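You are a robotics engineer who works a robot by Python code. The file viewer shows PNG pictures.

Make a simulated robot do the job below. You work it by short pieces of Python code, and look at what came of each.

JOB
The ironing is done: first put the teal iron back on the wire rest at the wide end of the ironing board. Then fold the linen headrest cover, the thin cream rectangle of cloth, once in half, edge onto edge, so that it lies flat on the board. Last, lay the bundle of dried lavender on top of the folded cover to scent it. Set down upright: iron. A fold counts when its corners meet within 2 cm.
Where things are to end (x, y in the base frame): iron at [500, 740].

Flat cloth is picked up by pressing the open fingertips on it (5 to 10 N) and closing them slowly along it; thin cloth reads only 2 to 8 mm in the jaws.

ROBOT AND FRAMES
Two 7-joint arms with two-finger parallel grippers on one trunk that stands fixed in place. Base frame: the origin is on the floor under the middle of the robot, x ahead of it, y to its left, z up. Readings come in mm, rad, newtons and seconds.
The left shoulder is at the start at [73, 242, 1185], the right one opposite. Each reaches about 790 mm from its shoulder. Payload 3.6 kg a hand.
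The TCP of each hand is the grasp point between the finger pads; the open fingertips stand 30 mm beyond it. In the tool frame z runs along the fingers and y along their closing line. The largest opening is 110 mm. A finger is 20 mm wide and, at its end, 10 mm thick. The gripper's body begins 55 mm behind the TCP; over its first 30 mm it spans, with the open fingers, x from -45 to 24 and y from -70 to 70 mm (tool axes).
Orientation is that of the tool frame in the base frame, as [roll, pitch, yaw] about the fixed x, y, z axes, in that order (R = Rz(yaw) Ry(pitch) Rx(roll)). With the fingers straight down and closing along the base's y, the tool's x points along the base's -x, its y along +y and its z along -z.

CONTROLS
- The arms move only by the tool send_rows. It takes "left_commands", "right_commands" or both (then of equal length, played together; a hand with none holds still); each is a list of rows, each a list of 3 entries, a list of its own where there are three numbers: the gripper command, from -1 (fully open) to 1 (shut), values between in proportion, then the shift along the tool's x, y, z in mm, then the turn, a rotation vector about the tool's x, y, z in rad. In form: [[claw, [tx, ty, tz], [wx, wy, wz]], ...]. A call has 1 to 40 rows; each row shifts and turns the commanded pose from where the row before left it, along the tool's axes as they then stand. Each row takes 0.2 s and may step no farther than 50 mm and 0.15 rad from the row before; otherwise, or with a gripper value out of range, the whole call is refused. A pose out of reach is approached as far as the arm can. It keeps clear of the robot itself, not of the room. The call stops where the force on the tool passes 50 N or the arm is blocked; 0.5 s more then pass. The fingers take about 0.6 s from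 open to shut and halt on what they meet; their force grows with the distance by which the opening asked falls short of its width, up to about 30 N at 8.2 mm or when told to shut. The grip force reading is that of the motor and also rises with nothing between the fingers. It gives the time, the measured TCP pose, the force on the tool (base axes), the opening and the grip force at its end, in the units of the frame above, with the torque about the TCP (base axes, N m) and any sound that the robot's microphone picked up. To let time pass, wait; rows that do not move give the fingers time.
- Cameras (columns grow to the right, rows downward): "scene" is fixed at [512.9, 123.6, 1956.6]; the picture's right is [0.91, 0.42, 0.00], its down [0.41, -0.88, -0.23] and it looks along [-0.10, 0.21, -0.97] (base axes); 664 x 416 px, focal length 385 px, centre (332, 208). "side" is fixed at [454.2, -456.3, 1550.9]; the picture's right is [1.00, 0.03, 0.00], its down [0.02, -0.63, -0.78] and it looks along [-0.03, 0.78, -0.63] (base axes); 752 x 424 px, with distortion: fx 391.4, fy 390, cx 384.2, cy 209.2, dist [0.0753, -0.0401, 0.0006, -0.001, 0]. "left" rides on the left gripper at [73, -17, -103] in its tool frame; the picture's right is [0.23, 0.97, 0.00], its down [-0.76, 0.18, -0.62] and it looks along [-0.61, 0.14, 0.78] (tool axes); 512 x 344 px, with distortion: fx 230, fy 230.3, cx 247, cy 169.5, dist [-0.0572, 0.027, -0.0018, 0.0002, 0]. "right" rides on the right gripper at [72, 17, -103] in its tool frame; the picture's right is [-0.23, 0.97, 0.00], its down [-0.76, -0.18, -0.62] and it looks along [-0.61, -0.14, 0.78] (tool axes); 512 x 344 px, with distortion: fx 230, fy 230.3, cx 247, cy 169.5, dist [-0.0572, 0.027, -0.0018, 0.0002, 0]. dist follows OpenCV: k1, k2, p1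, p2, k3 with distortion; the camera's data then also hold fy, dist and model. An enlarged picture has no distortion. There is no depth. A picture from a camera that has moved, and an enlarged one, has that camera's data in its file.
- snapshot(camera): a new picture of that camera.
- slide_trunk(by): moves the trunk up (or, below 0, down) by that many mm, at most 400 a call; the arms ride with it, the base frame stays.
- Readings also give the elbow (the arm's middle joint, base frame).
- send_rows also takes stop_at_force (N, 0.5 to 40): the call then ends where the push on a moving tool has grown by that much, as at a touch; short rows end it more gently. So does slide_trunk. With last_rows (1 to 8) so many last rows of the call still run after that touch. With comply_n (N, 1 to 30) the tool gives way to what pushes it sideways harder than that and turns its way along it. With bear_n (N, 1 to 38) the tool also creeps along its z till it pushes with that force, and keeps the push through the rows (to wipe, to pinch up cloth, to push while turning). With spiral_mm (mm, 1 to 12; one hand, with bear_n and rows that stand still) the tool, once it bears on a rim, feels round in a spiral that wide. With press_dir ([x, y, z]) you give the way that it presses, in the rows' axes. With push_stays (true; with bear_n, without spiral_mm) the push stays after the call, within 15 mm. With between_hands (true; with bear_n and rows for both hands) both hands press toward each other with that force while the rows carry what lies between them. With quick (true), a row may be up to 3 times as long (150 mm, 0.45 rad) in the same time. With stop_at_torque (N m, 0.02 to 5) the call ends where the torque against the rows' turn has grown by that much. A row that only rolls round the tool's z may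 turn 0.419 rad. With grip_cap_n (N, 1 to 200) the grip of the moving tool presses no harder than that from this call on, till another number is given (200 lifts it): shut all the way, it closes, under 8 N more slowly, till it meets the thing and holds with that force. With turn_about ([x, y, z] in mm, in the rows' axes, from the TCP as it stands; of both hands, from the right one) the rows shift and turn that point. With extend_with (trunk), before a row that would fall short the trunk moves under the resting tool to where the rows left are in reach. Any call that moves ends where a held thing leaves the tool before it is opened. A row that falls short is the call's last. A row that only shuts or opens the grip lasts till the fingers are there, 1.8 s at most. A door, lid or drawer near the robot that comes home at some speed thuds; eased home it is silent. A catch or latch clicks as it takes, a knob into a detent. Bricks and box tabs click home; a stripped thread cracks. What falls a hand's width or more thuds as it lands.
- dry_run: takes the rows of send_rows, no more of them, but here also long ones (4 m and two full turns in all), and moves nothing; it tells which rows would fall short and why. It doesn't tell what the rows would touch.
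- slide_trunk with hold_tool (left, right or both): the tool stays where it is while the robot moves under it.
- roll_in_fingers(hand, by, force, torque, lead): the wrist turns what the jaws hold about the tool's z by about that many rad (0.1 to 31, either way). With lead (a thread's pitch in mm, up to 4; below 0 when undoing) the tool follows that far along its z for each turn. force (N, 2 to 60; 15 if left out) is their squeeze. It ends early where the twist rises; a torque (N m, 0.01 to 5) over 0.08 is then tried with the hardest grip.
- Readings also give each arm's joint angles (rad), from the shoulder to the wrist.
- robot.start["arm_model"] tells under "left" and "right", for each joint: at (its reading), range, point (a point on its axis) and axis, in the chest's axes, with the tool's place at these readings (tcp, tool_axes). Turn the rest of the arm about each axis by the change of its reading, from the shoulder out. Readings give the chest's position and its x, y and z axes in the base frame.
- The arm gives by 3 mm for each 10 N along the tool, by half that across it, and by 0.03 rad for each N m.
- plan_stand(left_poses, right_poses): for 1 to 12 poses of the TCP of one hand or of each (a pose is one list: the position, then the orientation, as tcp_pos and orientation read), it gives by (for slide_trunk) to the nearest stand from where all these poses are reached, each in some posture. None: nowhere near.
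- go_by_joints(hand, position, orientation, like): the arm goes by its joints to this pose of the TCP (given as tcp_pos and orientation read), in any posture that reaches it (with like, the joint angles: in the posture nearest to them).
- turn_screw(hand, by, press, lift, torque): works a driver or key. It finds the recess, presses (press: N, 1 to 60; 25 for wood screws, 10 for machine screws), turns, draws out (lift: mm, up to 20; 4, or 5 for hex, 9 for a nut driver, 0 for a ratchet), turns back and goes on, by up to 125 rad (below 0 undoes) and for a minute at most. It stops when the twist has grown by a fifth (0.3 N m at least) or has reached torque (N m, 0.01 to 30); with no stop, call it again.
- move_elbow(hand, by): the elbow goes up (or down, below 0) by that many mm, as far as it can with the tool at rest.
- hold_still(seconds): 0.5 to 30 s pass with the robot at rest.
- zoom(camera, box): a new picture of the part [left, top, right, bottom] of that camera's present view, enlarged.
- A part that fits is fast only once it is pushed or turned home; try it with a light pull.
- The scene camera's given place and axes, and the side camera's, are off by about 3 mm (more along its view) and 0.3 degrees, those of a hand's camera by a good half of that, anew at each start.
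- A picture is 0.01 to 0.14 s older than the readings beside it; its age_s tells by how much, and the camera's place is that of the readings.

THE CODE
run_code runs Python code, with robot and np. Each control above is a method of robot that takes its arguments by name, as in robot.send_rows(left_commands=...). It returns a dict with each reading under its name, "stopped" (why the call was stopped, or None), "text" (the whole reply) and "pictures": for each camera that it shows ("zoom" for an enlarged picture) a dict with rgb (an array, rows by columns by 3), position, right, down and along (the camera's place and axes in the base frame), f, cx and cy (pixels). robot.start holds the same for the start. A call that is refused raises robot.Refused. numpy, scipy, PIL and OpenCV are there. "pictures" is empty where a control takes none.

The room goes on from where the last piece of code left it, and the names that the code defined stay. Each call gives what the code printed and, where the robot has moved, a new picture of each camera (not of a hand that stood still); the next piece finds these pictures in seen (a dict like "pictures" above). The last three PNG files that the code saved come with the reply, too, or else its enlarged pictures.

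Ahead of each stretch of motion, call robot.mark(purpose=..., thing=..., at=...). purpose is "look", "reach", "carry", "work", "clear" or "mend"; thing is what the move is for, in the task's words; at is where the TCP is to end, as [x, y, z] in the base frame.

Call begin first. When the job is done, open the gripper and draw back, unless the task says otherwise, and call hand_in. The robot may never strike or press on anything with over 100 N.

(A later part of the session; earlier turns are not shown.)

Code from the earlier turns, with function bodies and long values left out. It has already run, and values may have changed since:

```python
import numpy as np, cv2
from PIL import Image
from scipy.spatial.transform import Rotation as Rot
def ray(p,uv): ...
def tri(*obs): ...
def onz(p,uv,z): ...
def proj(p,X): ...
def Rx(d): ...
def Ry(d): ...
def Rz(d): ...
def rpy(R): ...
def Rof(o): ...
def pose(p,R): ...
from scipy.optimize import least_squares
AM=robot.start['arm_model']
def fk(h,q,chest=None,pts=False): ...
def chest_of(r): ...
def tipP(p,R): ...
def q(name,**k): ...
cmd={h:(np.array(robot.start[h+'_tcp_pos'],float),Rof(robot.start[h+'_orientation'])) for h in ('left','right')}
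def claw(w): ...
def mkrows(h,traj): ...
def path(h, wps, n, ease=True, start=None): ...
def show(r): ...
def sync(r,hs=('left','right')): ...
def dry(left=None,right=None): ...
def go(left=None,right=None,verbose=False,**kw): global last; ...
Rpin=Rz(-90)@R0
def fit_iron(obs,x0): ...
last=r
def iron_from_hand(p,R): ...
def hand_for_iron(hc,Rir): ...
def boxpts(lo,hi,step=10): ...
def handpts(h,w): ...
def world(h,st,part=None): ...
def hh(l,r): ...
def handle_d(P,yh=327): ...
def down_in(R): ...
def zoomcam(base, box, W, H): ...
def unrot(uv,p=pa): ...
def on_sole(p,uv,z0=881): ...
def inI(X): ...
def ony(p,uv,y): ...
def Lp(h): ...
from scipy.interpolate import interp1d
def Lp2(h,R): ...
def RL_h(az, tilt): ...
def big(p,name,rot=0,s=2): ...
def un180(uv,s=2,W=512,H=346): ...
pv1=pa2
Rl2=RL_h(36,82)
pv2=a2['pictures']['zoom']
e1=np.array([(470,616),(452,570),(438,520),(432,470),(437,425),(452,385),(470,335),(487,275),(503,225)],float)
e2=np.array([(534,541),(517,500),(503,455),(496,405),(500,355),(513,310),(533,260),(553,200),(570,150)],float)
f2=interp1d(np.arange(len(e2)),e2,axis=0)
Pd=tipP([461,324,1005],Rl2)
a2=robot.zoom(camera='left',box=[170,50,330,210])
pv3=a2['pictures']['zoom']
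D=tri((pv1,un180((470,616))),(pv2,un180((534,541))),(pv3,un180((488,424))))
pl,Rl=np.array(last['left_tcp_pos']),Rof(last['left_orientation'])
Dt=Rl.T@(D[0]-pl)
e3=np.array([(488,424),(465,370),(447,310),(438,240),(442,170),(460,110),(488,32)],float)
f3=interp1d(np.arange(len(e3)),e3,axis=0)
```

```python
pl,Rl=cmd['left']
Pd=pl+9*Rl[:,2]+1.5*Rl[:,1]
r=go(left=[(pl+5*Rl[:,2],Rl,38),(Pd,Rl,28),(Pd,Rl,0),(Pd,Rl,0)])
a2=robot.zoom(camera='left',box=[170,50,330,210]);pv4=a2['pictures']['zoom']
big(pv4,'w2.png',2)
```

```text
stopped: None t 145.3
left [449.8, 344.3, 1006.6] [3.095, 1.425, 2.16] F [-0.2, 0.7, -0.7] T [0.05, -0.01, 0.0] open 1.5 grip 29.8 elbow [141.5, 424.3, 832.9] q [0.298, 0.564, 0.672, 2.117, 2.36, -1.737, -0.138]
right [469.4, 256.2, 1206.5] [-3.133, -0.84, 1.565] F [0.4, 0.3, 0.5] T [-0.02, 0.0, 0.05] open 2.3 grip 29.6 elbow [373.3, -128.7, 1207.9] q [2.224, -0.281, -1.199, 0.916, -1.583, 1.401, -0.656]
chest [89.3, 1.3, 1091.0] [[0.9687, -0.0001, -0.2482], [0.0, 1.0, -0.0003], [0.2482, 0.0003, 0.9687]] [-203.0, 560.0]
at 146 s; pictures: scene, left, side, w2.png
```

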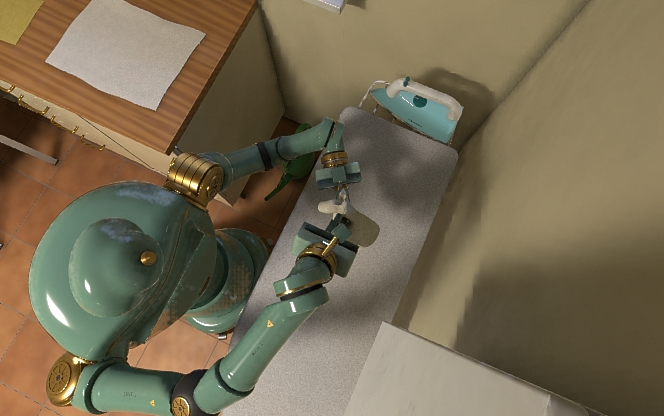

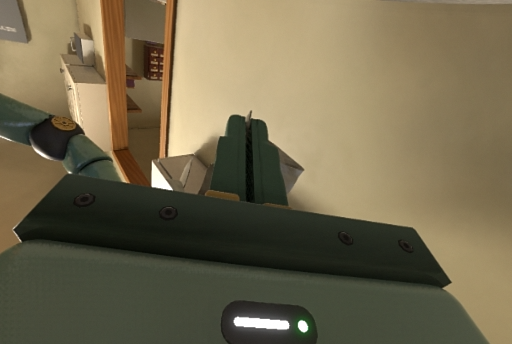

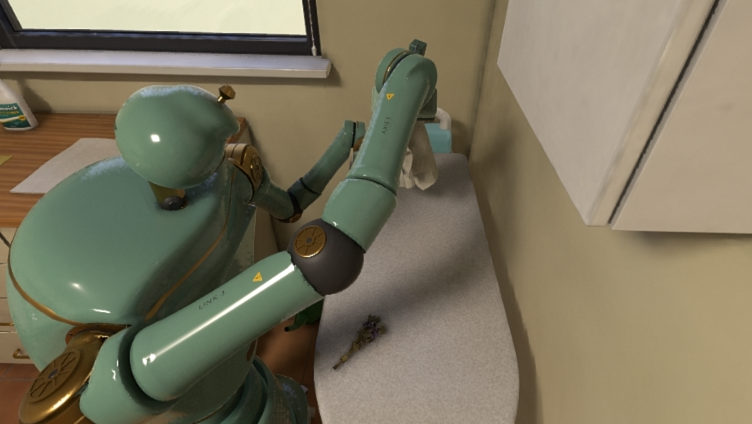

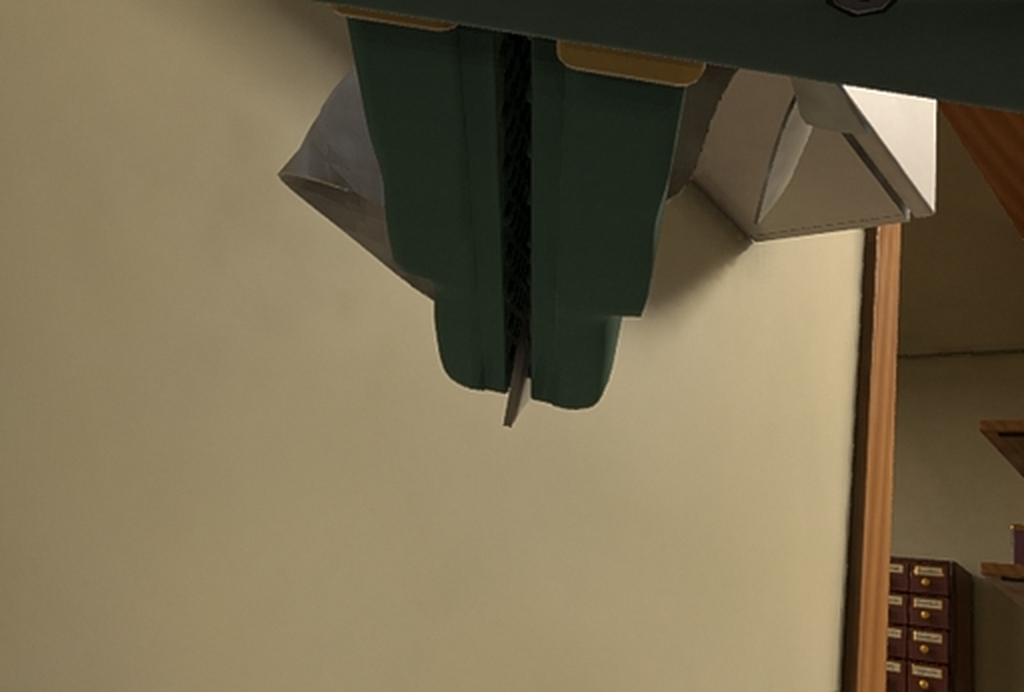

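```python
def Rdir(z,xhint):
    z=np.array(z,float);z/=np.linalg.norm(z);x=np.array(xhint,float);x-=z*(x@z);x/=np.linalg.norm(x)
    return np.c_[x,np.cross(z,x),z]
def maxstep(h,T):
    rw=mkrows(h,T);return round(max(np.linalg.norm(x[1]) for x in rw),1),round(max(np.linalg.norm(x[2]) for x in rw),3)
pl,Rl=cmd['left'];pr,Rr=cmd['right']
cands={}
for name,Rend in [('a',Rdir([0.7,-0.2,-0.68],[0.1,-1,0.3])),('b',Rdir([0.7,-0.45,-0.55],[-0.1,-0.8,0.6])),('c',Rdir([0.72,-0.35,-0.6],[-0.45,-0.7,0.4]))]:
    Rm=Rdir([0.62,-0.62,-0.48],[-0.75,-0.65,0])
    Rq=Rdir([0.6,-0.75,-0.28],[-0.55,-0.25,-0.7])
    TL=path('left',[(tipP([470,385,1050],Rq),Rq,0),(tipP([472,400,1125],Rm),Rm,0),(tipP([475,330,1225],Rend),Rend,0)],32)
    Rr2=Rx(60)@Rpin
    TR=path('right',[(np.array([468,215,1170.]),Rx(52)@Rpin,0),(np.array([468,185,1110.]),Rx(56)@Rpin,0),(np.array([470,175,1070.]),Rr2,0)],32)
    dist=[round(float(np.linalg.norm(l[0]+22*l[1][:,2]-r_[0]-10*r_[1][:,2]))) for l,r_ in zip(TL,TR)]
    print(name,maxstep('left',TL),dist[::3],round(min(hh(l,r_) for l,r_ in zip(TL,TR))))
    dry(left=TL,right=TR);cands[name]=(TL,TR)
```

```text
a (np.float64(12.9), np.float64(0.11)) [202, 200, 201, 202, 198, 198, 205, 211, 212, 215, 220] 156
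every row is in reach
b (np.float64(12.1), np.float64(0.11)) [202, 200, 201, 202, 198, 198, 205, 211, 212, 215, 221] 156
every row is in reach
c (np.float64(12.9), np.float64(0.107)) [202, 200, 200, 202, 199, 199, 205, 212, 212, 215, 220] 157
every row is in reach
at 146 s; pictures: scene, side
```

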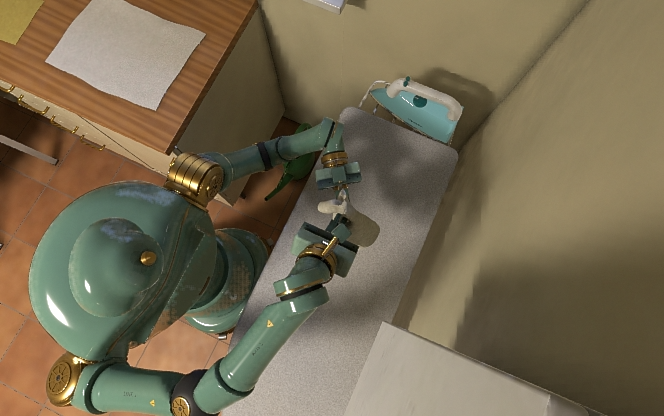

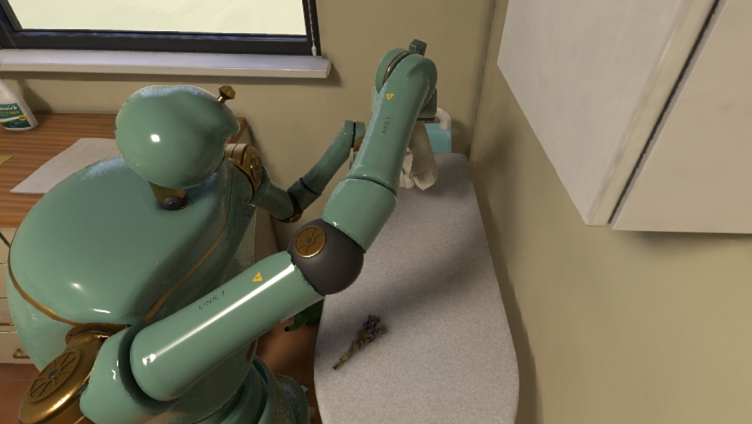

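```python
Rend=Rdir([0.7,-0.45,-0.55],[-0.1,-0.8,0.6])
TL=path('left',[(tipP([470,368,1050],Rq),Rq,0),(tipP([472,375,1125],Rm),Rm,0),(tipP([475,305,1222],Rend),Rend,0)],28)
TR=path('right',[(np.array([468,222,1165.]),Rx(52)@Rpin,0),(np.array([468,195,1115.]),Rx(56)@Rpin,0),(np.array([470,195,1085.]),Rr2,0)],28)
print([round(float(np.linalg.norm(l[0]+22*l[1][:,2]-r_[0]-10*r_[1][:,2]))) for l,r_ in zip(TL,TR)][::3],round(min(hh(l,r_) for l,r_ in zip(TL,TR))),maxstep('left',TL))
TR+=[(TR[-1][0],Rr2,60)]*2;TL+=[TL[-1]]*2
TR+=path('right',[(np.array([478,130,1030.]),Rx(74)@Rpin,60)],8,start=TR[-1]);TL+=[TL[-1]]*8
rr=dry(left=TL,right=TR)
robot.mark(purpose='mend',thing='linen headrest cover (hang it by one corner)',at=[float(x) for x in TL[-1][0]])
if 'every row' in rr['text']: r=go(left=TL,right=TR)
```

```text
[201, 194, 188, 177, 167, 169, 174, 170, 173, 180] 128 (np.float64(13.7), np.float64(0.125))
every row is in reach
stopped: None t 154.7
left [453.7, 318.4, 1236.1] [-2.31, -0.607, -1.653] F [0.0, 0.2, -0.1] T [0.03, 0.01, -0.06] open 1.5 grip 29.8 elbow [142.1, 546.2, 1161.9] q [0.054, 1.758, 1.023, 2.023, 2.417, -1.429, 2.918]
right [476.0, 130.8, 1031.3] [3.129, -1.285, 1.581] F [-0.6, -0.9, 1.0] T [0.01, -0.02, 0.0] open 60.5 grip 0.0 elbow [399.5, -316.1, 996.1] q [1.489, 0.33, -1.183, 1.826, -1.73, 0.747, -0.476]
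chest [89.2, 1.0, 1091.4] [[0.9688, 0.0, -0.2478], [0.0, 1.0, 0.0], [0.2478, 0.0, 0.9688]] [-203.0, 560.0]
at 155 s; pictures: scene, right, left, side
```

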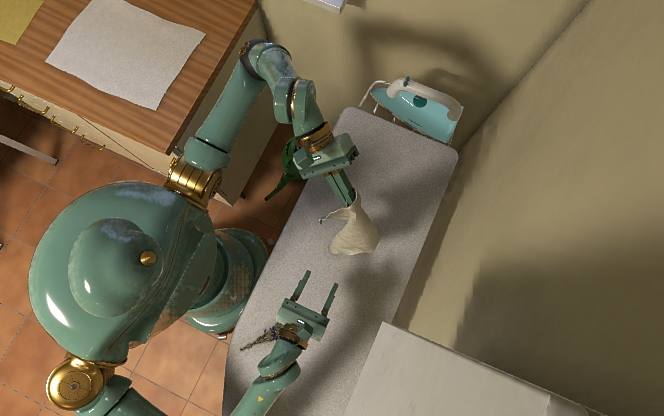

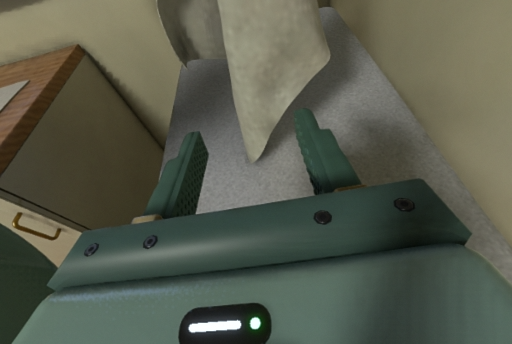

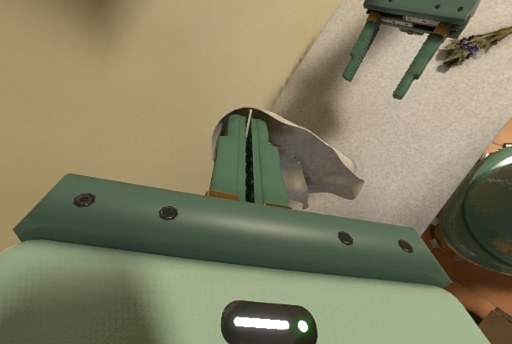

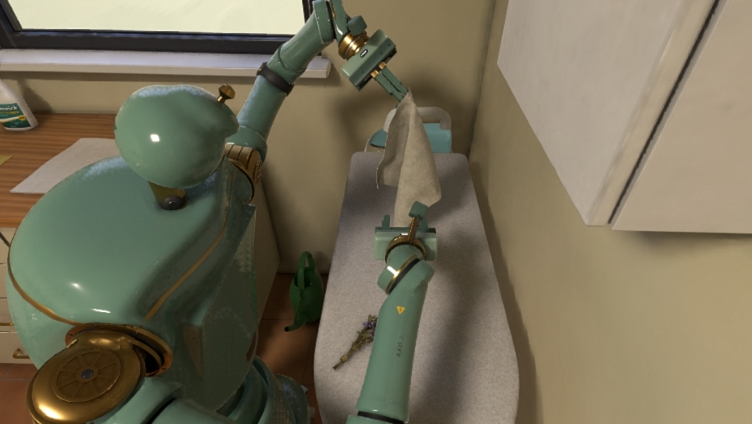

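```python
a=robot.zoom(camera='side',box=[360,85,460,235]);pa=a['pictures']['zoom']
b=robot.zoom(camera='scene',box=[305,185,395,270]);pb=b['pictures']['zoom']
c=robot.zoom(camera='right',box=[140,0,350,175]);pc=c['pictures']['zoom']
d=robot.zoom(camera='left',box=[200,90,380,220]);pd=d['pictures']['zoom']
Image.fromarray(pa['rgb'][:,200:550]).resize((700,842),Image.LANCZOS).save('w1.png')
Image.fromarray(np.hstack([pc['rgb'],pd['rgb']])).save('w2.png');big(pb,'w3.png',0,1)
```

```text
at 156 s; pictures: w1.png, w2.png, w3.png
```

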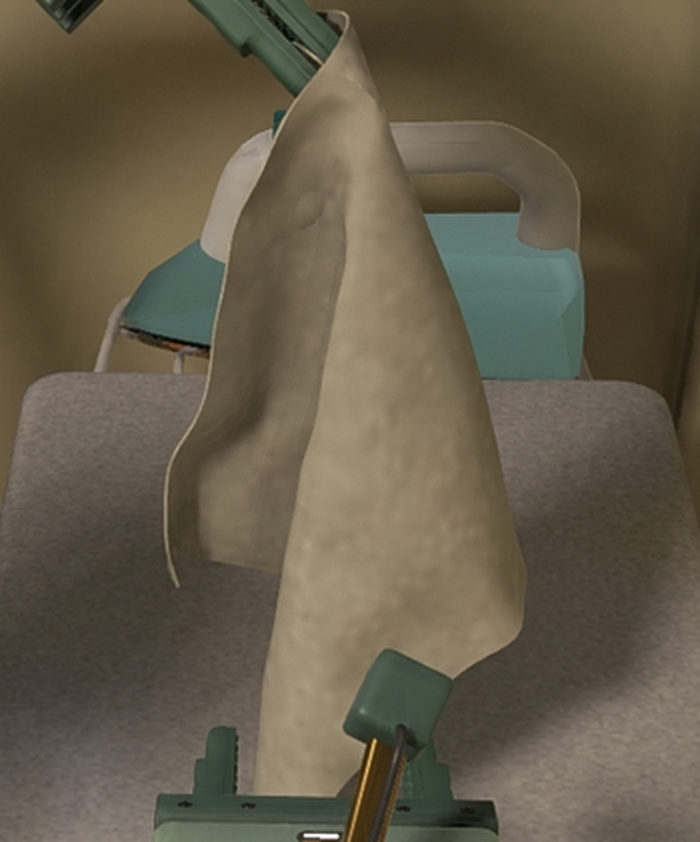

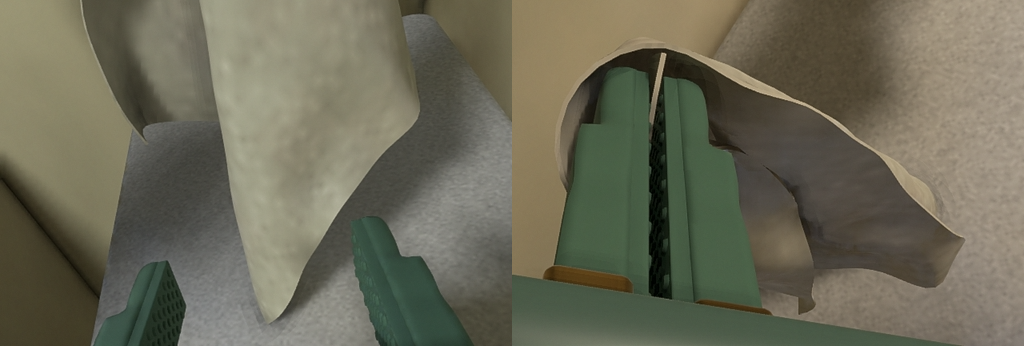

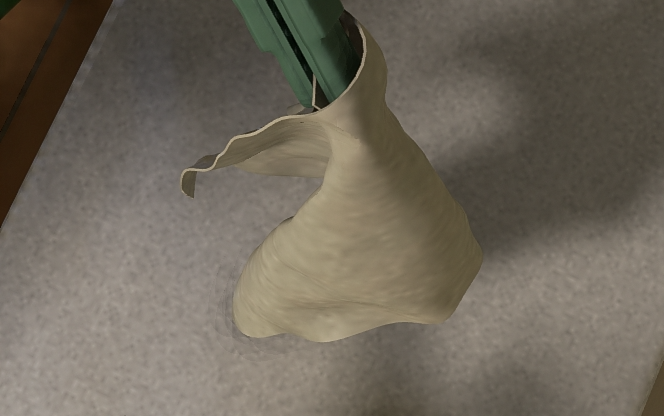

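```python
def w1(uv): return (200+uv[0]/2,uv[1]/2)
c1=tri((pa,w1((178,587))),(pb,(193,197)),(pc,(146,140)),(pd,(451,238)));print('corner1',c1)
print('lowest',tri((pc,(269,324)),(pb,(250,336))))
print('bulge',tri((pa,w1((520,632))),(pc,(418,118)),(pb,(447,321))))
print('bulge2',tri((pa,w1((526,570))),(pb,(484,255))))
o,d_=ray(pd,(294,312))
for t in range(280,480,25):
    X=o+t*d_;print(t,X,proj(pb,X).round(0),(proj(pa,X)*2-[400,0]).round(0),proj(pc,X).round(0))
print('grip',cmd['left'][0]+22*cmd['left'][1][:,2])
```

```text
corner1 (array([ 417.8,  273. , 1015.2]), array([0.5, 4.7, 3. , 3.6]))
lowest (array([460.5, 237.7, 884.1]), array([3.8, 3.8]))
bulge (array([559.7, 275.8, 990.6]), array([2.8, 3.1, 1.8]))
bulge2 (array([563.1, 313.6, 998.8]), array([1.7, 1.7]))
280 [ 447.8  339.3 1073.2] [307.  87.] [256. 383.] [159. -59.]
305 [ 453.2  341.7 1048.9] [318.  99.] [268. 430.] [187.  -6.]
330 [ 458.7  344.2 1024.7] [327. 110.] [280. 475.] [210.  39.]
355 [ 464.1  346.6 1000.4] [337. 121.] [291. 518.] [230.  77.]
380 [469.5 349.1 976.1] [346. 131.] [302. 560.] [248. 110.]
405 [474.9 351.5 951.8] [354. 141.] [312. 601.] [263. 139.]
430 [480.3 354.  927.5] [362. 151.] [322. 640.] [276. 164.]
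455 [485.7 356.4 903.2] [370. 160.] [332. 678.] [288. 187.]
grip [ 469.4  308.6 1226.4]
at 156 s; pictures: none, as the robot has not moved
```

```python
for tip,z,x in [((440,290,1200),(0.15,0,-1),(-0.5,-0.86,0)),((440,290,1170),(0.1,0,-1),(-0.5,-0.86,0)),((440,290,1150),(0.0,0.1,-1),(-0.6,-0.8,0)),((440,290,1200),(0.2,0.3,-0.93),(-0.7,-0.7,0)),((440,290,1210),(0.3,0.4,-0.86),(-0.8,-0.6,0))]:
    Rt=Rdir(z,x);TL=path('left',[(tipP(tip,Rt),Rt,0)],16);print(tip,z,maxstep('left',TL));dry(left=TL)
```

```text
(440, 290, 1200) (0.15, 0, -1) (np.float64(3.0), np.float64(0.096))
left hand would fall short: row 10, 11, 12, 13, 14 (row 10: joint 5 at its end (1 is at the shoulder); short by 2.0 mm and 0.052 rad; another posture of the arm reaches the last pose; with extend_with the robot looks for a place from which the rows are in reach)
(440, 290, 1170) (0.1, 0, -1) (np.float64(4.3), np.float64(0.098))
left hand would fall short: row 11, 12, 13, 14 (row 11: joint 5 at its end (1 is at the shoulder); short by 4.0 mm and 0.087 rad; another posture of the arm reaches the last pose; with extend_with the robot looks for a place from which the rows are in reach)
(440, 290, 1150) (0.0, 0.1, -1) (np.float64(5.8), np.float64(0.114))
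left hand would fall short: row 10, 11, 12, 13, 14 (row 10: joint 5 at its end (1 is at the shoulder); short by 5.0 mm and 0.105 rad; another posture of the arm reaches the last pose; with extend_with the robot looks for a place from which the rows are in reach)
(440, 290, 1200) (0.2, 0.3, -0.93) (np.float64(3.7), np.float64(0.13))
left hand would fall short: row 10, 11, 12, 13, 14 (row 10: joint 5 at its end (1 is at the shoulder); short by 2.0 mm and 0.052 rad; another posture of the arm reaches the last pose; with extend_with the robot looks for a place from which the rows are in reach)
(440, 290, 1210) (0.3, 0.4, -0.86) (np.float64(4.0), np.float64(0.147))
every row is in reach
at 156 s; pictures: scene, side
```

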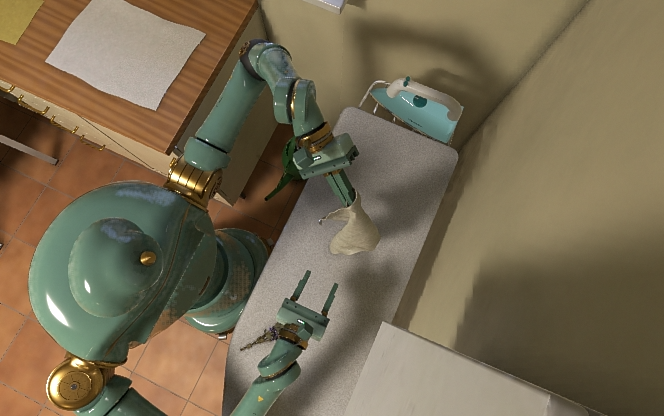

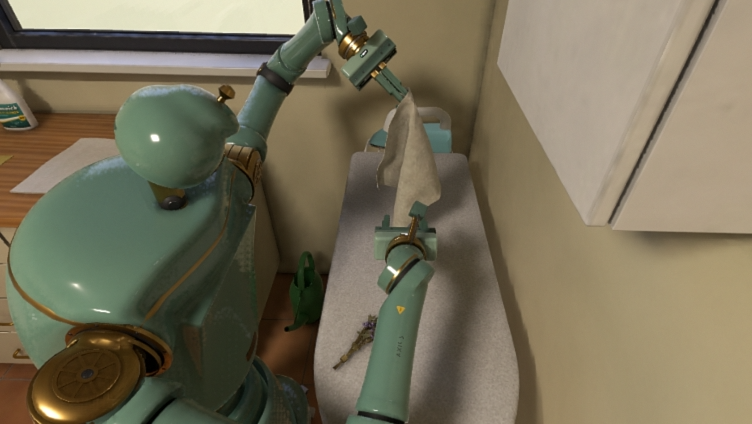

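```python
ok=False
for tip in [(455,290,1235),(450,290,1222),(440,290,1210)]:
    Rt=Rdir((0.3,0.4,-0.86),(-0.8,-0.6,0));TL=path('left',[(tipP(tip,Rt),Rt,0)],17)
    rr=dry(left=TL)
    if 'every row' in rr['text']: ok=True;break
print(tip,maxstep('left',TL),round(min(hh(l,(cmd['right'][0],cmd['right'][1],60)) for l in TL)))
robot.mark(purpose='mend',thing='linen headrest cover (let it hang straight)',at=[float(x) for x in TL[-1][0]])
if ok: r=go(left=TL)
```

```text
left hand would fall short: row 12, 13, 14 (row 12: joint 5 at its end (1 is at the shoulder); short by 5.0 mm and 0.122 rad; another posture of the arm reaches the last pose; with extend_with the robot looks for a place from which the rows are in reach)
every row is in reach
(450, 290, 1222) (np.float64(3.5), np.float64(0.139)) 175
stopped: None t 159.7
left [442.7, 278.0, 1244.4] [2.953, 0.504, -2.582] F [-0.2, 0.2, -0.1] T [-0.05, 0.0, 0.05] open 1.5 grip 30.5 elbow [177.8, 397.3, 1351.8] q [0.065, 2.559, 0.845, 1.766, 2.854, -2.196, 2.107]
right [475.9, 131.2, 1031.4] [3.134, -1.286, 1.579] F [-0.1, -0.9, -0.8] T [0.0, -0.02, -0.02] open 60.5 grip 0.1 elbow [401.2, -317.2, 998.7] q [1.491, 0.33, -1.183, 1.826, -1.728, 0.749, -0.476]
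chest [89.3, 1.3, 1091.1] [[0.9687, 0.0, -0.2481], [0.0, 1.0, -0.0003], [0.2481, 0.0003, 0.9687]] [-203.0, 560.0]
at 160 s; pictures: scene, left, side
```

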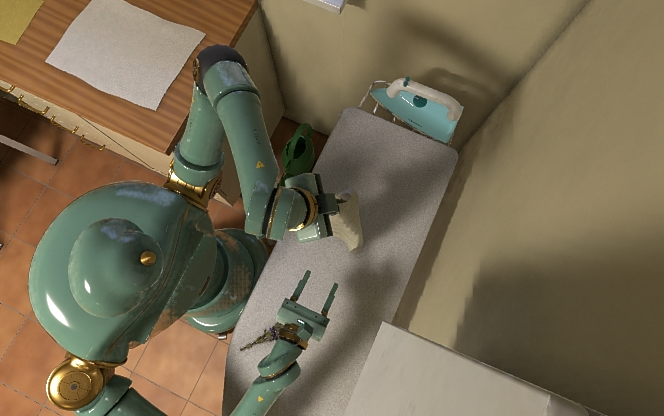

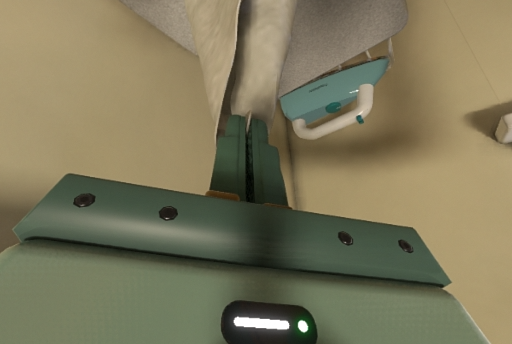

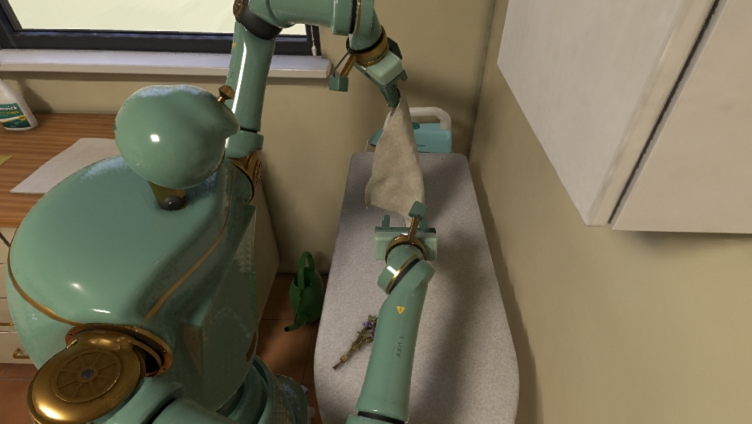

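```python
a=robot.zoom(camera='side',box=[345,85,445,235]);pa=a['pictures']['zoom']
b=robot.zoom(camera='scene',box=[295,180,385,265]);pb=b['pictures']['zoom']
c=robot.snapshot(camera='right');pc=c['pictures']['right']
d=robot.zoom(camera='left',box=[150,0,340,150]);pd=d['pictures']['zoom']
Image.fromarray(pa['rgb'][:,200:550]).resize((700,842),Image.LANCZOS).save('w1.png')
Image.fromarray(np.hstack([pc['rgb'],pd['rgb'][:344]])).save('w2.png');big(pb,'w3.png',0,1)
```

```text
at 161 s; pictures: w1.png, w2.png, w3.png
```

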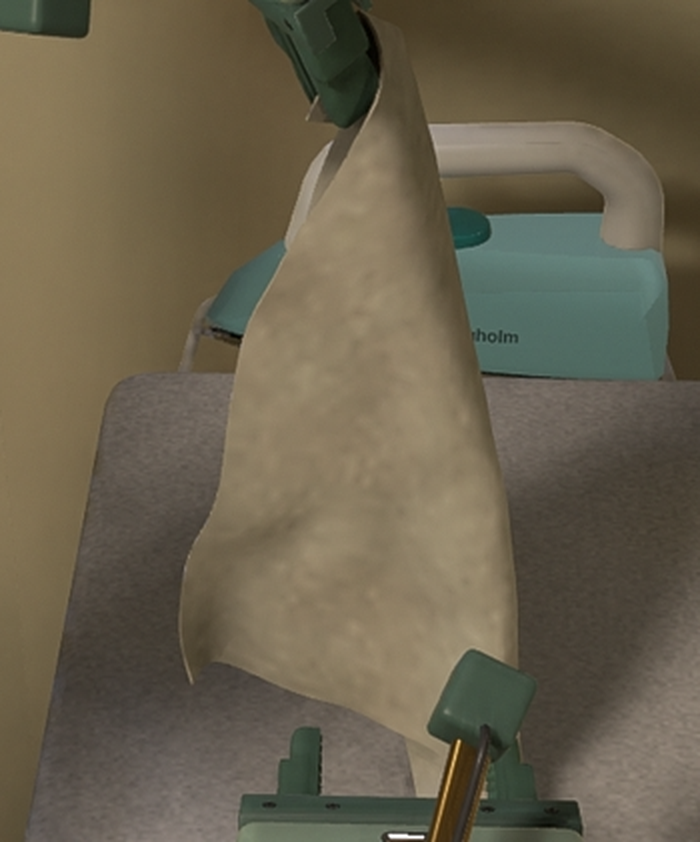

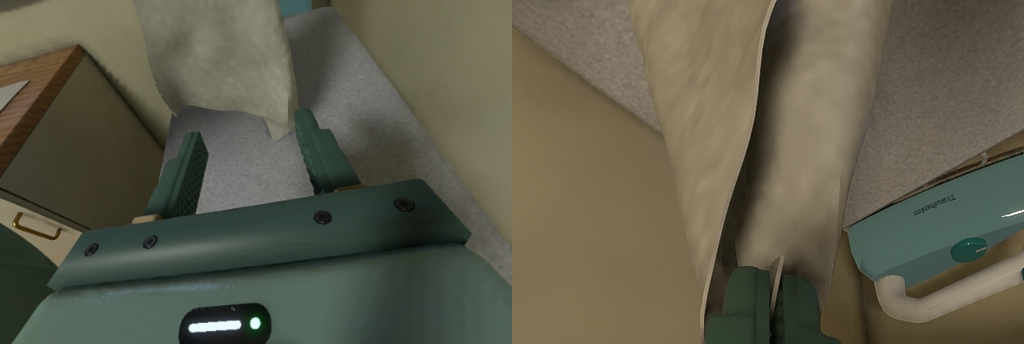

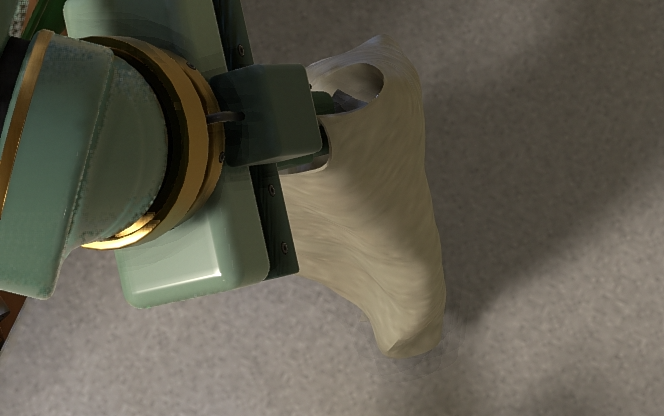

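```python
c=robot.zoom(camera='right',box=[130,30,260,150]);pc=c['pictures']['zoom']
a=robot.zoom(camera='side',box=[352,175,402,220]);pa=a['pictures']['zoom']
```

```text
at 161 s; pictures: 300_zoom.png, 301_zoom.png
```

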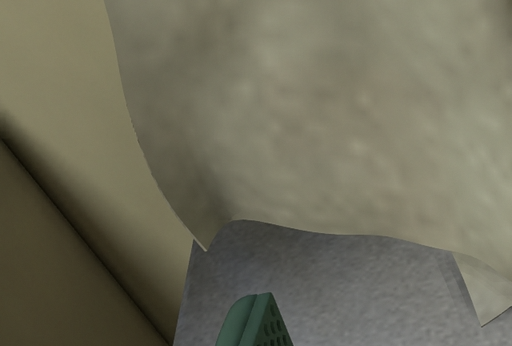

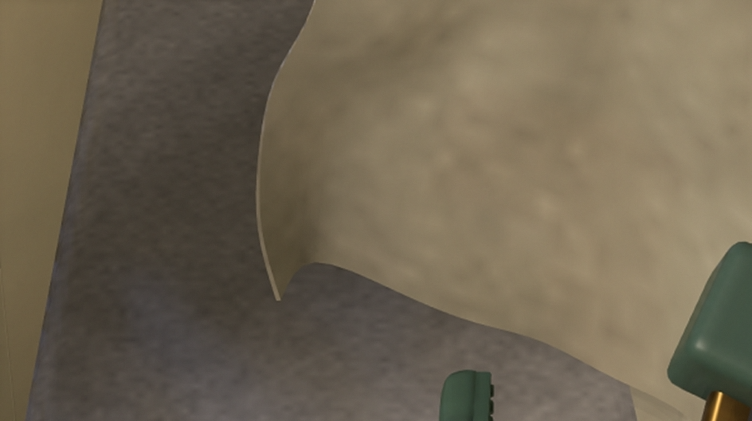

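```python
A=tri((pc,(206,251)),(pa,(279,300)));print('A',A, np.degrees(np.arccos(ray(pc,(206,251))[1]@ray(pa,(279,300))[1])))
print('bend',tri((pc,(238,219)),(pa,(320,262))),'dist to grip',np.linalg.norm(A[0]-(cmd['left'][0]+22*cmd['left'][1][:,2])))
o,d_=ray(pc,(206,251))
for t in (240,260,280,300,320): print(t,o+t*d_,proj(pa,o+t*d_))
pcA,paA=pc,pa
```

```text
A (array([388.6, 258.2, 973.4]), array([2., 2.])) 17.882070917983782
bend (array([397.1, 283.2, 966.4]), array([1.8, 1.8])) dist to grip 263.81848735137595
240 [403.2 227.9 994.2] [327.7 320.6]
260 [395.7 242.6 982.8] [301.9 318.1]
280 [388.3 257.3 971.5] [277.2 315.7]
300 [380.8 272.  960.2] [253.4 313.4]
320 [373.3 286.7 948.8] [230.6 311.2]
at 161 s; pictures: none, as the robot has not moved
```

```python
Ra=Rz(-8)@Rx(82)@Rpin
Pa=tipP([391,277,984],Ra)
TR=path('right',[(Pa-60*Ra[:,2],Ra,40)],8)
rr=dry(right=TR+path('right',[(Pa,Ra,40)],4,start=TR[-1]))
robot.mark(purpose='reach',thing='second corner of the linen headrest cover',at=[float(x) for x in Pa])
if 'every row' in rr['text']: r=go(right=TR)
c=robot.zoom(camera='right',box=[180,20,330,170]);pc=c['pictures']['zoom']
a=robot.zoom(camera='side',box=[352,175,402,220]);pa=a['pictures']['zoom']
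```

```text
every row is in reach
stopped: stopped in row 7 (right hand): the arm was blocked (forearm on something outside); the commanded pose is now the measured one t 163.6
left [442.6, 277.8, 1244.6] [2.954, 0.505, -2.58] F [-0.1, -0.4, 0.1] T [0.0, -0.02, 0.03] open 1.5 grip 30.1 elbow [177.8, 397.3, 1351.8] q [0.063, 2.559, 0.845, 1.766, 2.85, -2.192, 2.107]
right [410.5, 169.7, 1008.5] [3.125, -1.385, 1.484] F [0.2, -0.6, -0.2] T [0.03, -0.01, -0.02] open 41.6 grip 0.0 elbow [386.4, -289.1, 953.7] q [1.346, 0.246, -1.262, 2.044, -2.449, 0.668, 0.166]
chest [89.9, 1.0, 1091.6] [[0.969, 0.0, -0.2472], [0.0, 1.0, -0.0001], [0.2472, 0.0001, 0.969]] [-204.0, 559.0]
at 164 s; hardest press of base, trunk or arm so far: 33 N; pictures: scene, right, side, 304_zoom.png, 305_zoom.png
```

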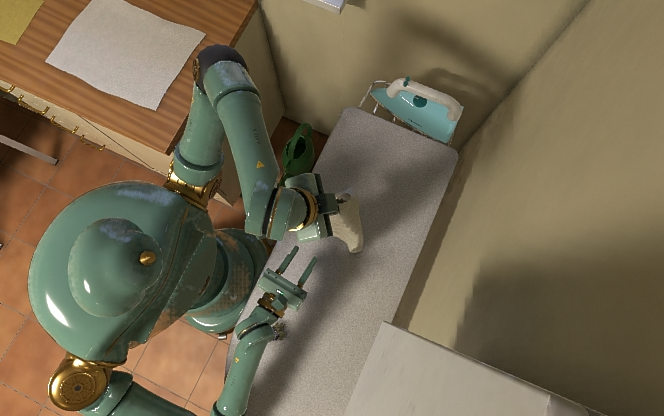

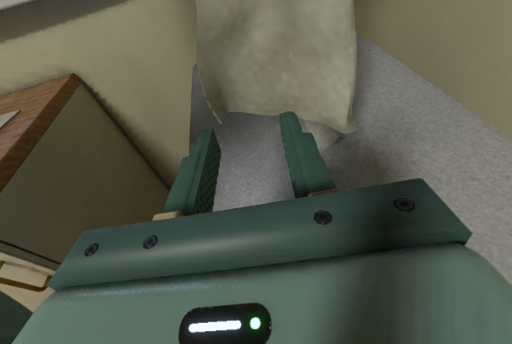

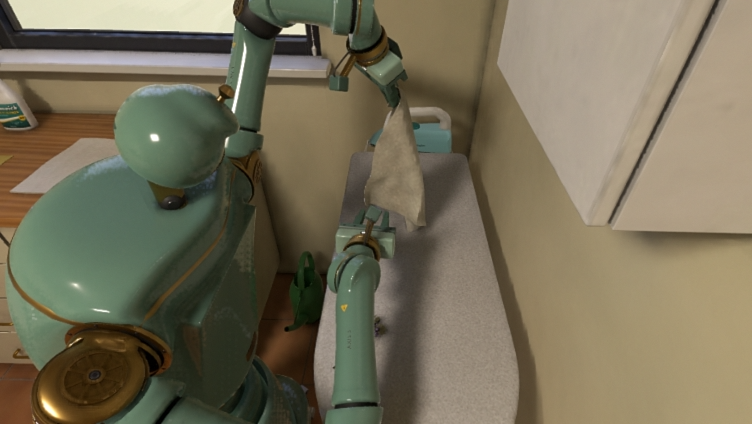

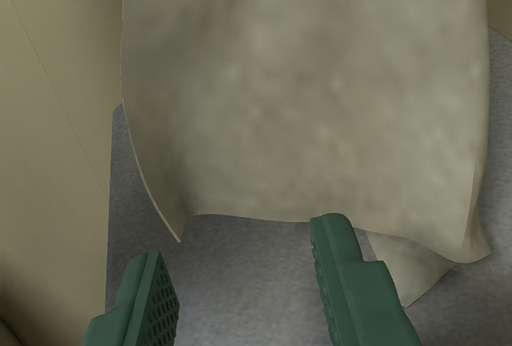

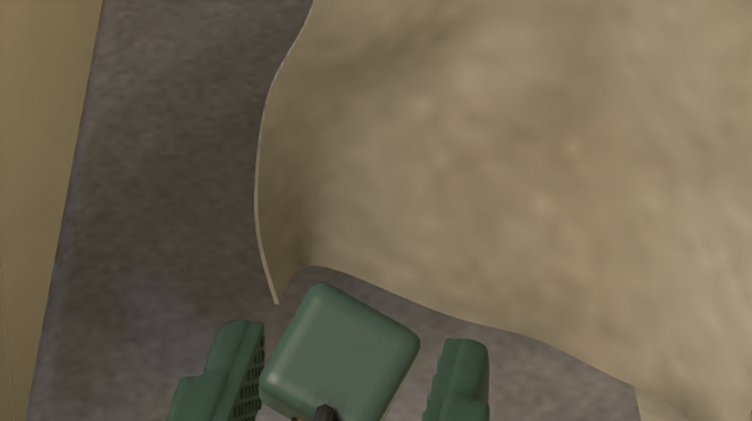

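```python
robot.mark(purpose='mend',thing='right elbow (lift it clear of the board)',at=[410.,170.,1008.])
r=robot.move_elbow(hand='right',by=110);show(r);sync(r,('right',));last=r
A=tri((pcA,(206,251)),(pc,(180,242)),(pa,(277,303)));print('A',A)
```

```text
stopped: None t 164.8
left [442.5, 278.0, 1244.5] [2.954, 0.505, -2.58] F [1.0, 1.1, -0.2] T [-0.05, -0.03, 0.03] open 1.5 grip 29.9 elbow [177.8, 397.3, 1351.8] q [0.063, 2.559, 0.843, 1.768, 2.85, -2.192, 2.107]
right [410.2, 169.7, 1008.1] [3.123, -1.385, 1.486] F [-0.2, -0.1, 0.3] T [0.02, -0.01, 0.02] open 41.6 grip 0.1 elbow [412.8, -304.2, 1056.5] q [1.721, 0.293, -1.623, 2.044, -2.84, 0.377, 0.986]
chest [89.9, 1.0, 1091.8] [[0.9691, -0.0001, -0.2468], [0.0, 1.0, -0.0002], [0.2468, 0.0002, 0.9691]] [-204.0, 559.0]
A (array([389. , 257.5, 972.6]), array([1.1, 1.8, 2.4]))
at 165 s; hardest press of base, trunk or arm so far: 33 N; pictures: scene, side
```

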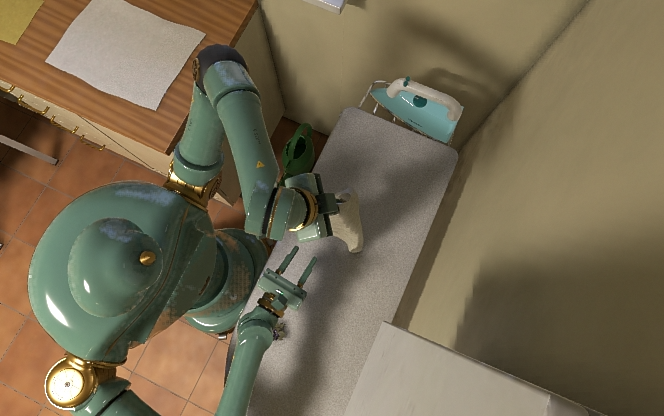

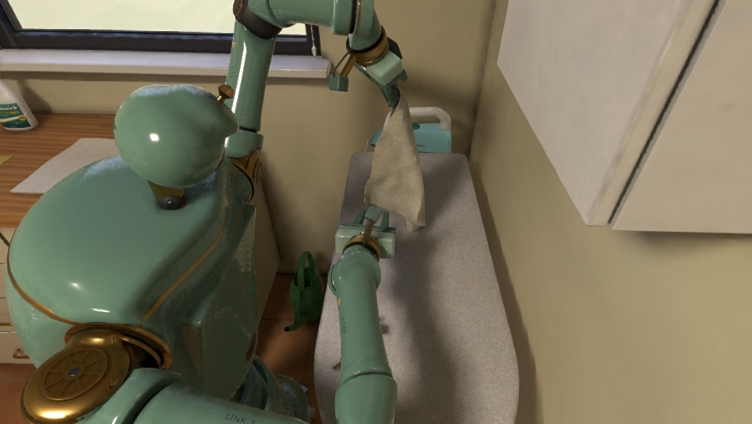

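```python
def ik_family(h,p,R,q0,chest,zs):
    rng=np.array(AM[h]['range']);out=[];q=np.array(q0,float)
    for ez in zs:
        def res(q):
            pp,RR,P=fk(h,q,chest,True)
            return np.r_[pp-p,200*Rot.from_matrix(RR.T@R).as_rotvec(),0.3*(P[3][2]-ez)]
        s=least_squares(res,np.clip(q,rng[:,0]+1e-3,rng[:,1]-1e-3),bounds=(rng[:,0],rng[:,1]));q=s.x
        out.append((ez,q.copy(),np.abs(res(q)).max()))
    return out
def track(h,T,q0,chest,kn=0.0):
    # least joint motion along a path, with a soft pull from the limits
    rng=np.array(AM[h]['range']);q=np.array(q0,float);E=[]
    mid=rng.mean(1);half=(rng[:,1]-rng[:,0])/2
    for p,R,w in T:
        qp=q.copy()
        def res(q):
            pp,RR=fk(h,q,chest)
            return np.r_[pp-p,200*Rot.from_matrix(RR.T@R).as_rotvec(),2*(q-qp),kn*((q-mid)/half)**3]
        q=least_squares(res,np.clip(q,rng[:,0]+1e-3,rng[:,1]-1e-3),bounds=(rng[:,0],rng[:,1])).x
        E.append((fk(h,q,chest,True)[2][3],q.copy()))
    return E
np.set_printoptions(precision=2)
CH=chest_of(last)
for az,tl in [(0,68),(5,68),(0,60),(10,72)]:
    Ra=Rz(az)@Rx(tl)@Rpin;Pa=tipP([390,277,981],Ra)
    TR=path('right',[(Pa-50*Ra[:,2]+[0,0,-6],Ra,40),(Pa,Ra,40)],10)
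    for kn in (0,0.7):
        E=track('right',TR,last['right_joint angles'],CH,kn);print(az,tl,kn,[round(e[0][2]) for e in E],E[-1][1])
np.set_printoptions(precision=1)
```

```text
0 68 0 [1065, 1081, 1104, 1132, 1151, 1149, 1146, 1143, 1141, 1139] [ 2.01 -0.02 -1.81  1.79 -2.52  0.24  1.03]
0 68 0.7 [1061, 1073, 1091, 1117, 1135, 1130, 1124, 1120, 1115, 1112] [ 1.91 -0.   -1.73  1.79 -2.33  0.33  0.7 ]
5 68 0 [1068, 1088, 1116, 1151, 1176, 1173, 1169, 1166, 1164, 1162] [ 2.09 -0.05 -1.9   1.73 -2.48  0.03  1.14]
5 68 0.7 [1063, 1081, 1108, 1145, 1175, 1172, 1167, 1164, 1161, 1159] [ 2.08 -0.04 -1.89  1.73 -2.21  0.04  0.85]
0 60 0 [1071, 1096, 1130, 1173, 1223, 1233, 1229, 1223, 1218, 1214] [ 2.28 -0.12 -1.97  1.74 -2.26  0.1   1.11]
0 60 0.7 [1067, 1088, 1118, 1157, 1209, 1220, 1214, 1206, 1199, 1193] [ 2.2  -0.09 -1.89  1.74 -2.    0.2   0.73]
10 72 0 [1066, 1084, 1108, 1135, 1157, 1153, 1150, 1147, 1146, 1144] [ 2.04 -0.04 -1.91  1.67 -2.55 -0.13  1.21]
10 72 0.7 [1062, 1078, 1104, 1136, 1163, 1161, 1158, 1156, 1154, 1154] [ 2.07 -0.05 -1.94  1.67 -2.28 -0.16  0.97]
at 165 s; hardest press of base, trunk or arm so far: 33 N; pictures: none, as the robot has not moved
```

```python
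Ra=Rz(0)@Rx(73)@Rpin;Pa=tipP([390,277,982],Ra)
TR=path('right',[(Pa-45*Ra[:,2]+[0,0,-5],Ra,38)],5)
rr=dry(right=TR+path('right',[(Pa,Ra,38)],4,start=TR[-1]))
robot.mark(purpose='reach',thing='second corner of the linen headrest cover',at=[float(x) for x in Pa])
if 'every row' in rr['text']:
    r=go(right=TR)
    if r['right_elbow'][2]>1010 and not r['stopped']:
        r=go(right=path('right',[(Pa,Ra,36)],5))
c=robot.zoom(camera='right',box=[180,40,320,200]);pc=c['pictures']['zoom']
big(pc,'w2.png')
```

```text
every row is in reach
stopped: None t 166.3
left [442.7, 278.0, 1244.2] [2.954, 0.505, -2.58] F [-0.1, 0.5, -0.1] T [-0.07, -0.01, 0.03] open 1.5 grip 30.3 elbow [177.2, 394.5, 1349.2] q [0.066, 2.559, 0.843, 1.766, 2.854, -2.194, 2.107]
right [391.2, 205.5, 996.6] [-3.135, -1.276, 1.564] F [-0.2, -0.3, 0.4] T [0.0, -0.01, 0.03] open 38.6 grip 0.1 elbow [420.2, -263.9, 1090.6] q [1.855, 0.157, -1.705, 1.939, -2.552, 0.305, 0.859]
chest [89.1, 0.5, 1089.7] [[0.9687, 0.0, -0.2484], [0.0, 1.0, -0.0001], [0.2484, 0.0001, 0.9687]] [-204.0, 559.0]
stopped: None t 167.6
left [442.6, 278.0, 1244.4] [2.954, 0.505, -2.58] F [0.7, 0.2, -0.4] T [-0.01, -0.01, 0.0] open 1.5 grip 30.3 elbow [177.2, 394.5, 1349.2] q [0.066, 2.559, 0.843, 1.765, 2.854, -2.194, 2.107]
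right [389.8, 247.4, 990.0] [-3.131, -1.274, 1.56] F [-0.3, 0.4, -0.3] T [0.01, 0.01, 0.02] open 36.8 grip 0.1 elbow [423.4, -219.2, 1081.9] q [1.824, 0.021, -1.698, 1.801, -2.539, 0.311, 0.833]
chest [89.1, 0.6, 1089.8] [[0.9687, -0.0001, -0.2483], [0.0, 1.0, -0.0002], [0.2483, 0.0002, 0.9687]] [-204.0, 559.0]
at 168 s; hardest press of base, trunk or arm so far: 33 N; pictures: scene, right, side, w2.png
```

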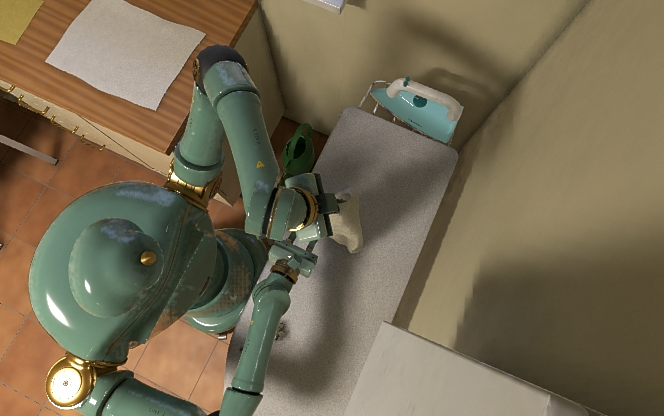

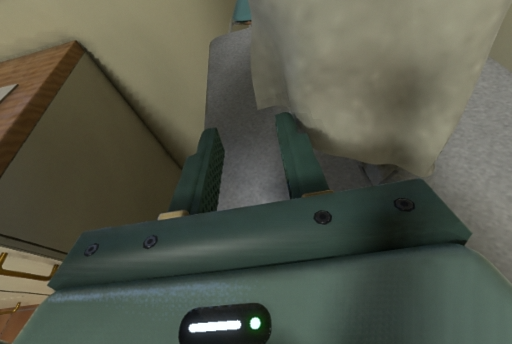

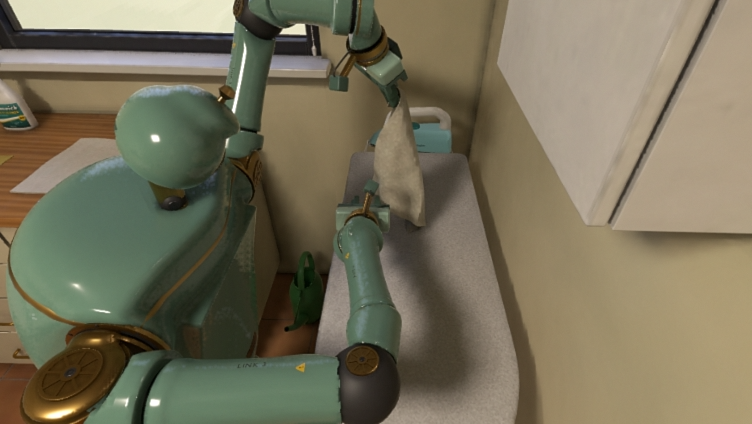

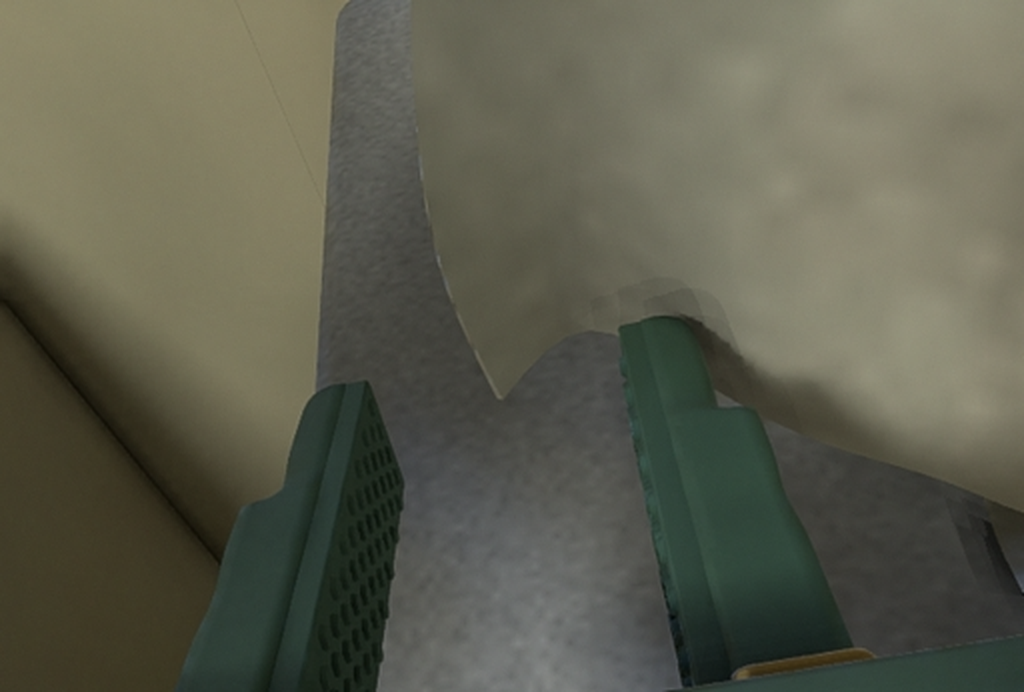

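```python
c=robot.zoom(camera='right',box=[180,40,320,200]);pc=c['pictures']['zoom']
a=robot.zoom(camera='side',box=[345,160,415,225]);pa=a['pictures']['zoom']
pr,Rr=np.array(last['right_tcp_pos']),Rof(last['right_orientation'])
o,d_=ray(pc,(250,199.5))
for t in (130,140,150,160,170,180,190,200): X=o+t*d_;print(t,X,Rr.T@(X-pr),proj(pa,X),np.linalg.norm(X-(cmd['left'][0]+22*cmd['left'][1][:,2])).round(0))
```

```text
130 [392.5 261.3 997.2] [10.9  2.7 11.2] [298.8 253. ] 240.0
140 [391.4 268.3 990.1] [ 6.2  1.6 19.9] [297.6 256.7] 246.0
150 [390.3 275.2 983. ] [ 1.4  0.5 28.7] [296.4 260.3] 253.0
160 [389.2 282.2 975.9] [-3.3 -0.6 37.4] [295.2 263.8] 260.0
170 [388.1 289.2 968.8] [-8.1 -1.6 46.1] [294.  267.3] 267.0
180 [387.  296.1 961.7] [-12.8  -2.7  54.9] [292.9 270.7] 274.0
190 [386.  303.1 954.6] [-17.5  -3.8  63.6] [291.8 274. ] 282.0
200 [384.9 310.1 947.5] [-22.3  -4.8  72.4] [290.7 277.3] 289.0
at 170 s; hardest press of base, trunk or arm so far: 33 N; pictures: 314_zoom.png, 315_zoom.png
```

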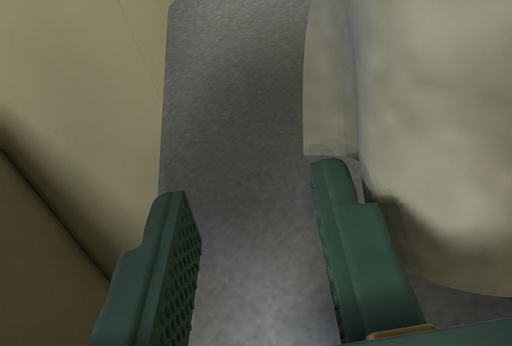

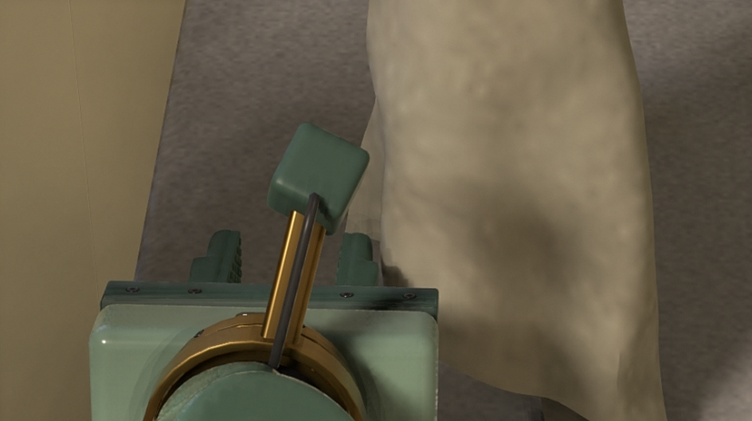

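```python
pr,Rr=cmd['right']
r=go(right=path('right',[(pr-42*Rr[:,2],Rr,38)],4))
r=robot.hold_still(seconds=2.5);last=r
c=robot.zoom(camera='right',box=[150,0,400,200]);pc=c['pictures']['zoom']
a=robot.zoom(camera='side',box=[335,85,455,240]);pa=a['pictures']['zoom']
Image.fromarray(pa['rgb'][:,200:550]).resize((700,842),Image.LANCZOS).save('w1.png');big(pc,'w2.png')
```

```text
stopped: None t 170.9
left [442.7, 278.0, 1244.4] [2.954, 0.505, -2.58] F [-0.5, -0.4, -1.2] T [-0.03, -0.06, 0.03] open 1.5 grip 29.9 elbow [177.2, 394.5, 1349.2] q [0.066, 2.559, 0.843, 1.765, 2.854, -2.194, 2.107]
right [390.9, 208.8, 1000.8] [-3.125, -1.276, 1.548] F [0.1, 0.5, 0.2] T [-0.04, -0.03, -0.01] open 38.0 grip 0.0 elbow [419.4, -261.2, 1091.1] q [1.848, 0.15, -1.684, 1.937, -2.512, 0.328, 0.812]
chest [89.2, 0.6, 1089.8] [[0.9687, 0.0, -0.2484], [0.0, 1.0, -0.0001], [0.2484, 0.0001, 0.9687]] [-204.0, 559.0]
at 173 s; hardest press of base, trunk or arm so far: 33 N; pictures: scene, right, side, w1.png, w2.png
```

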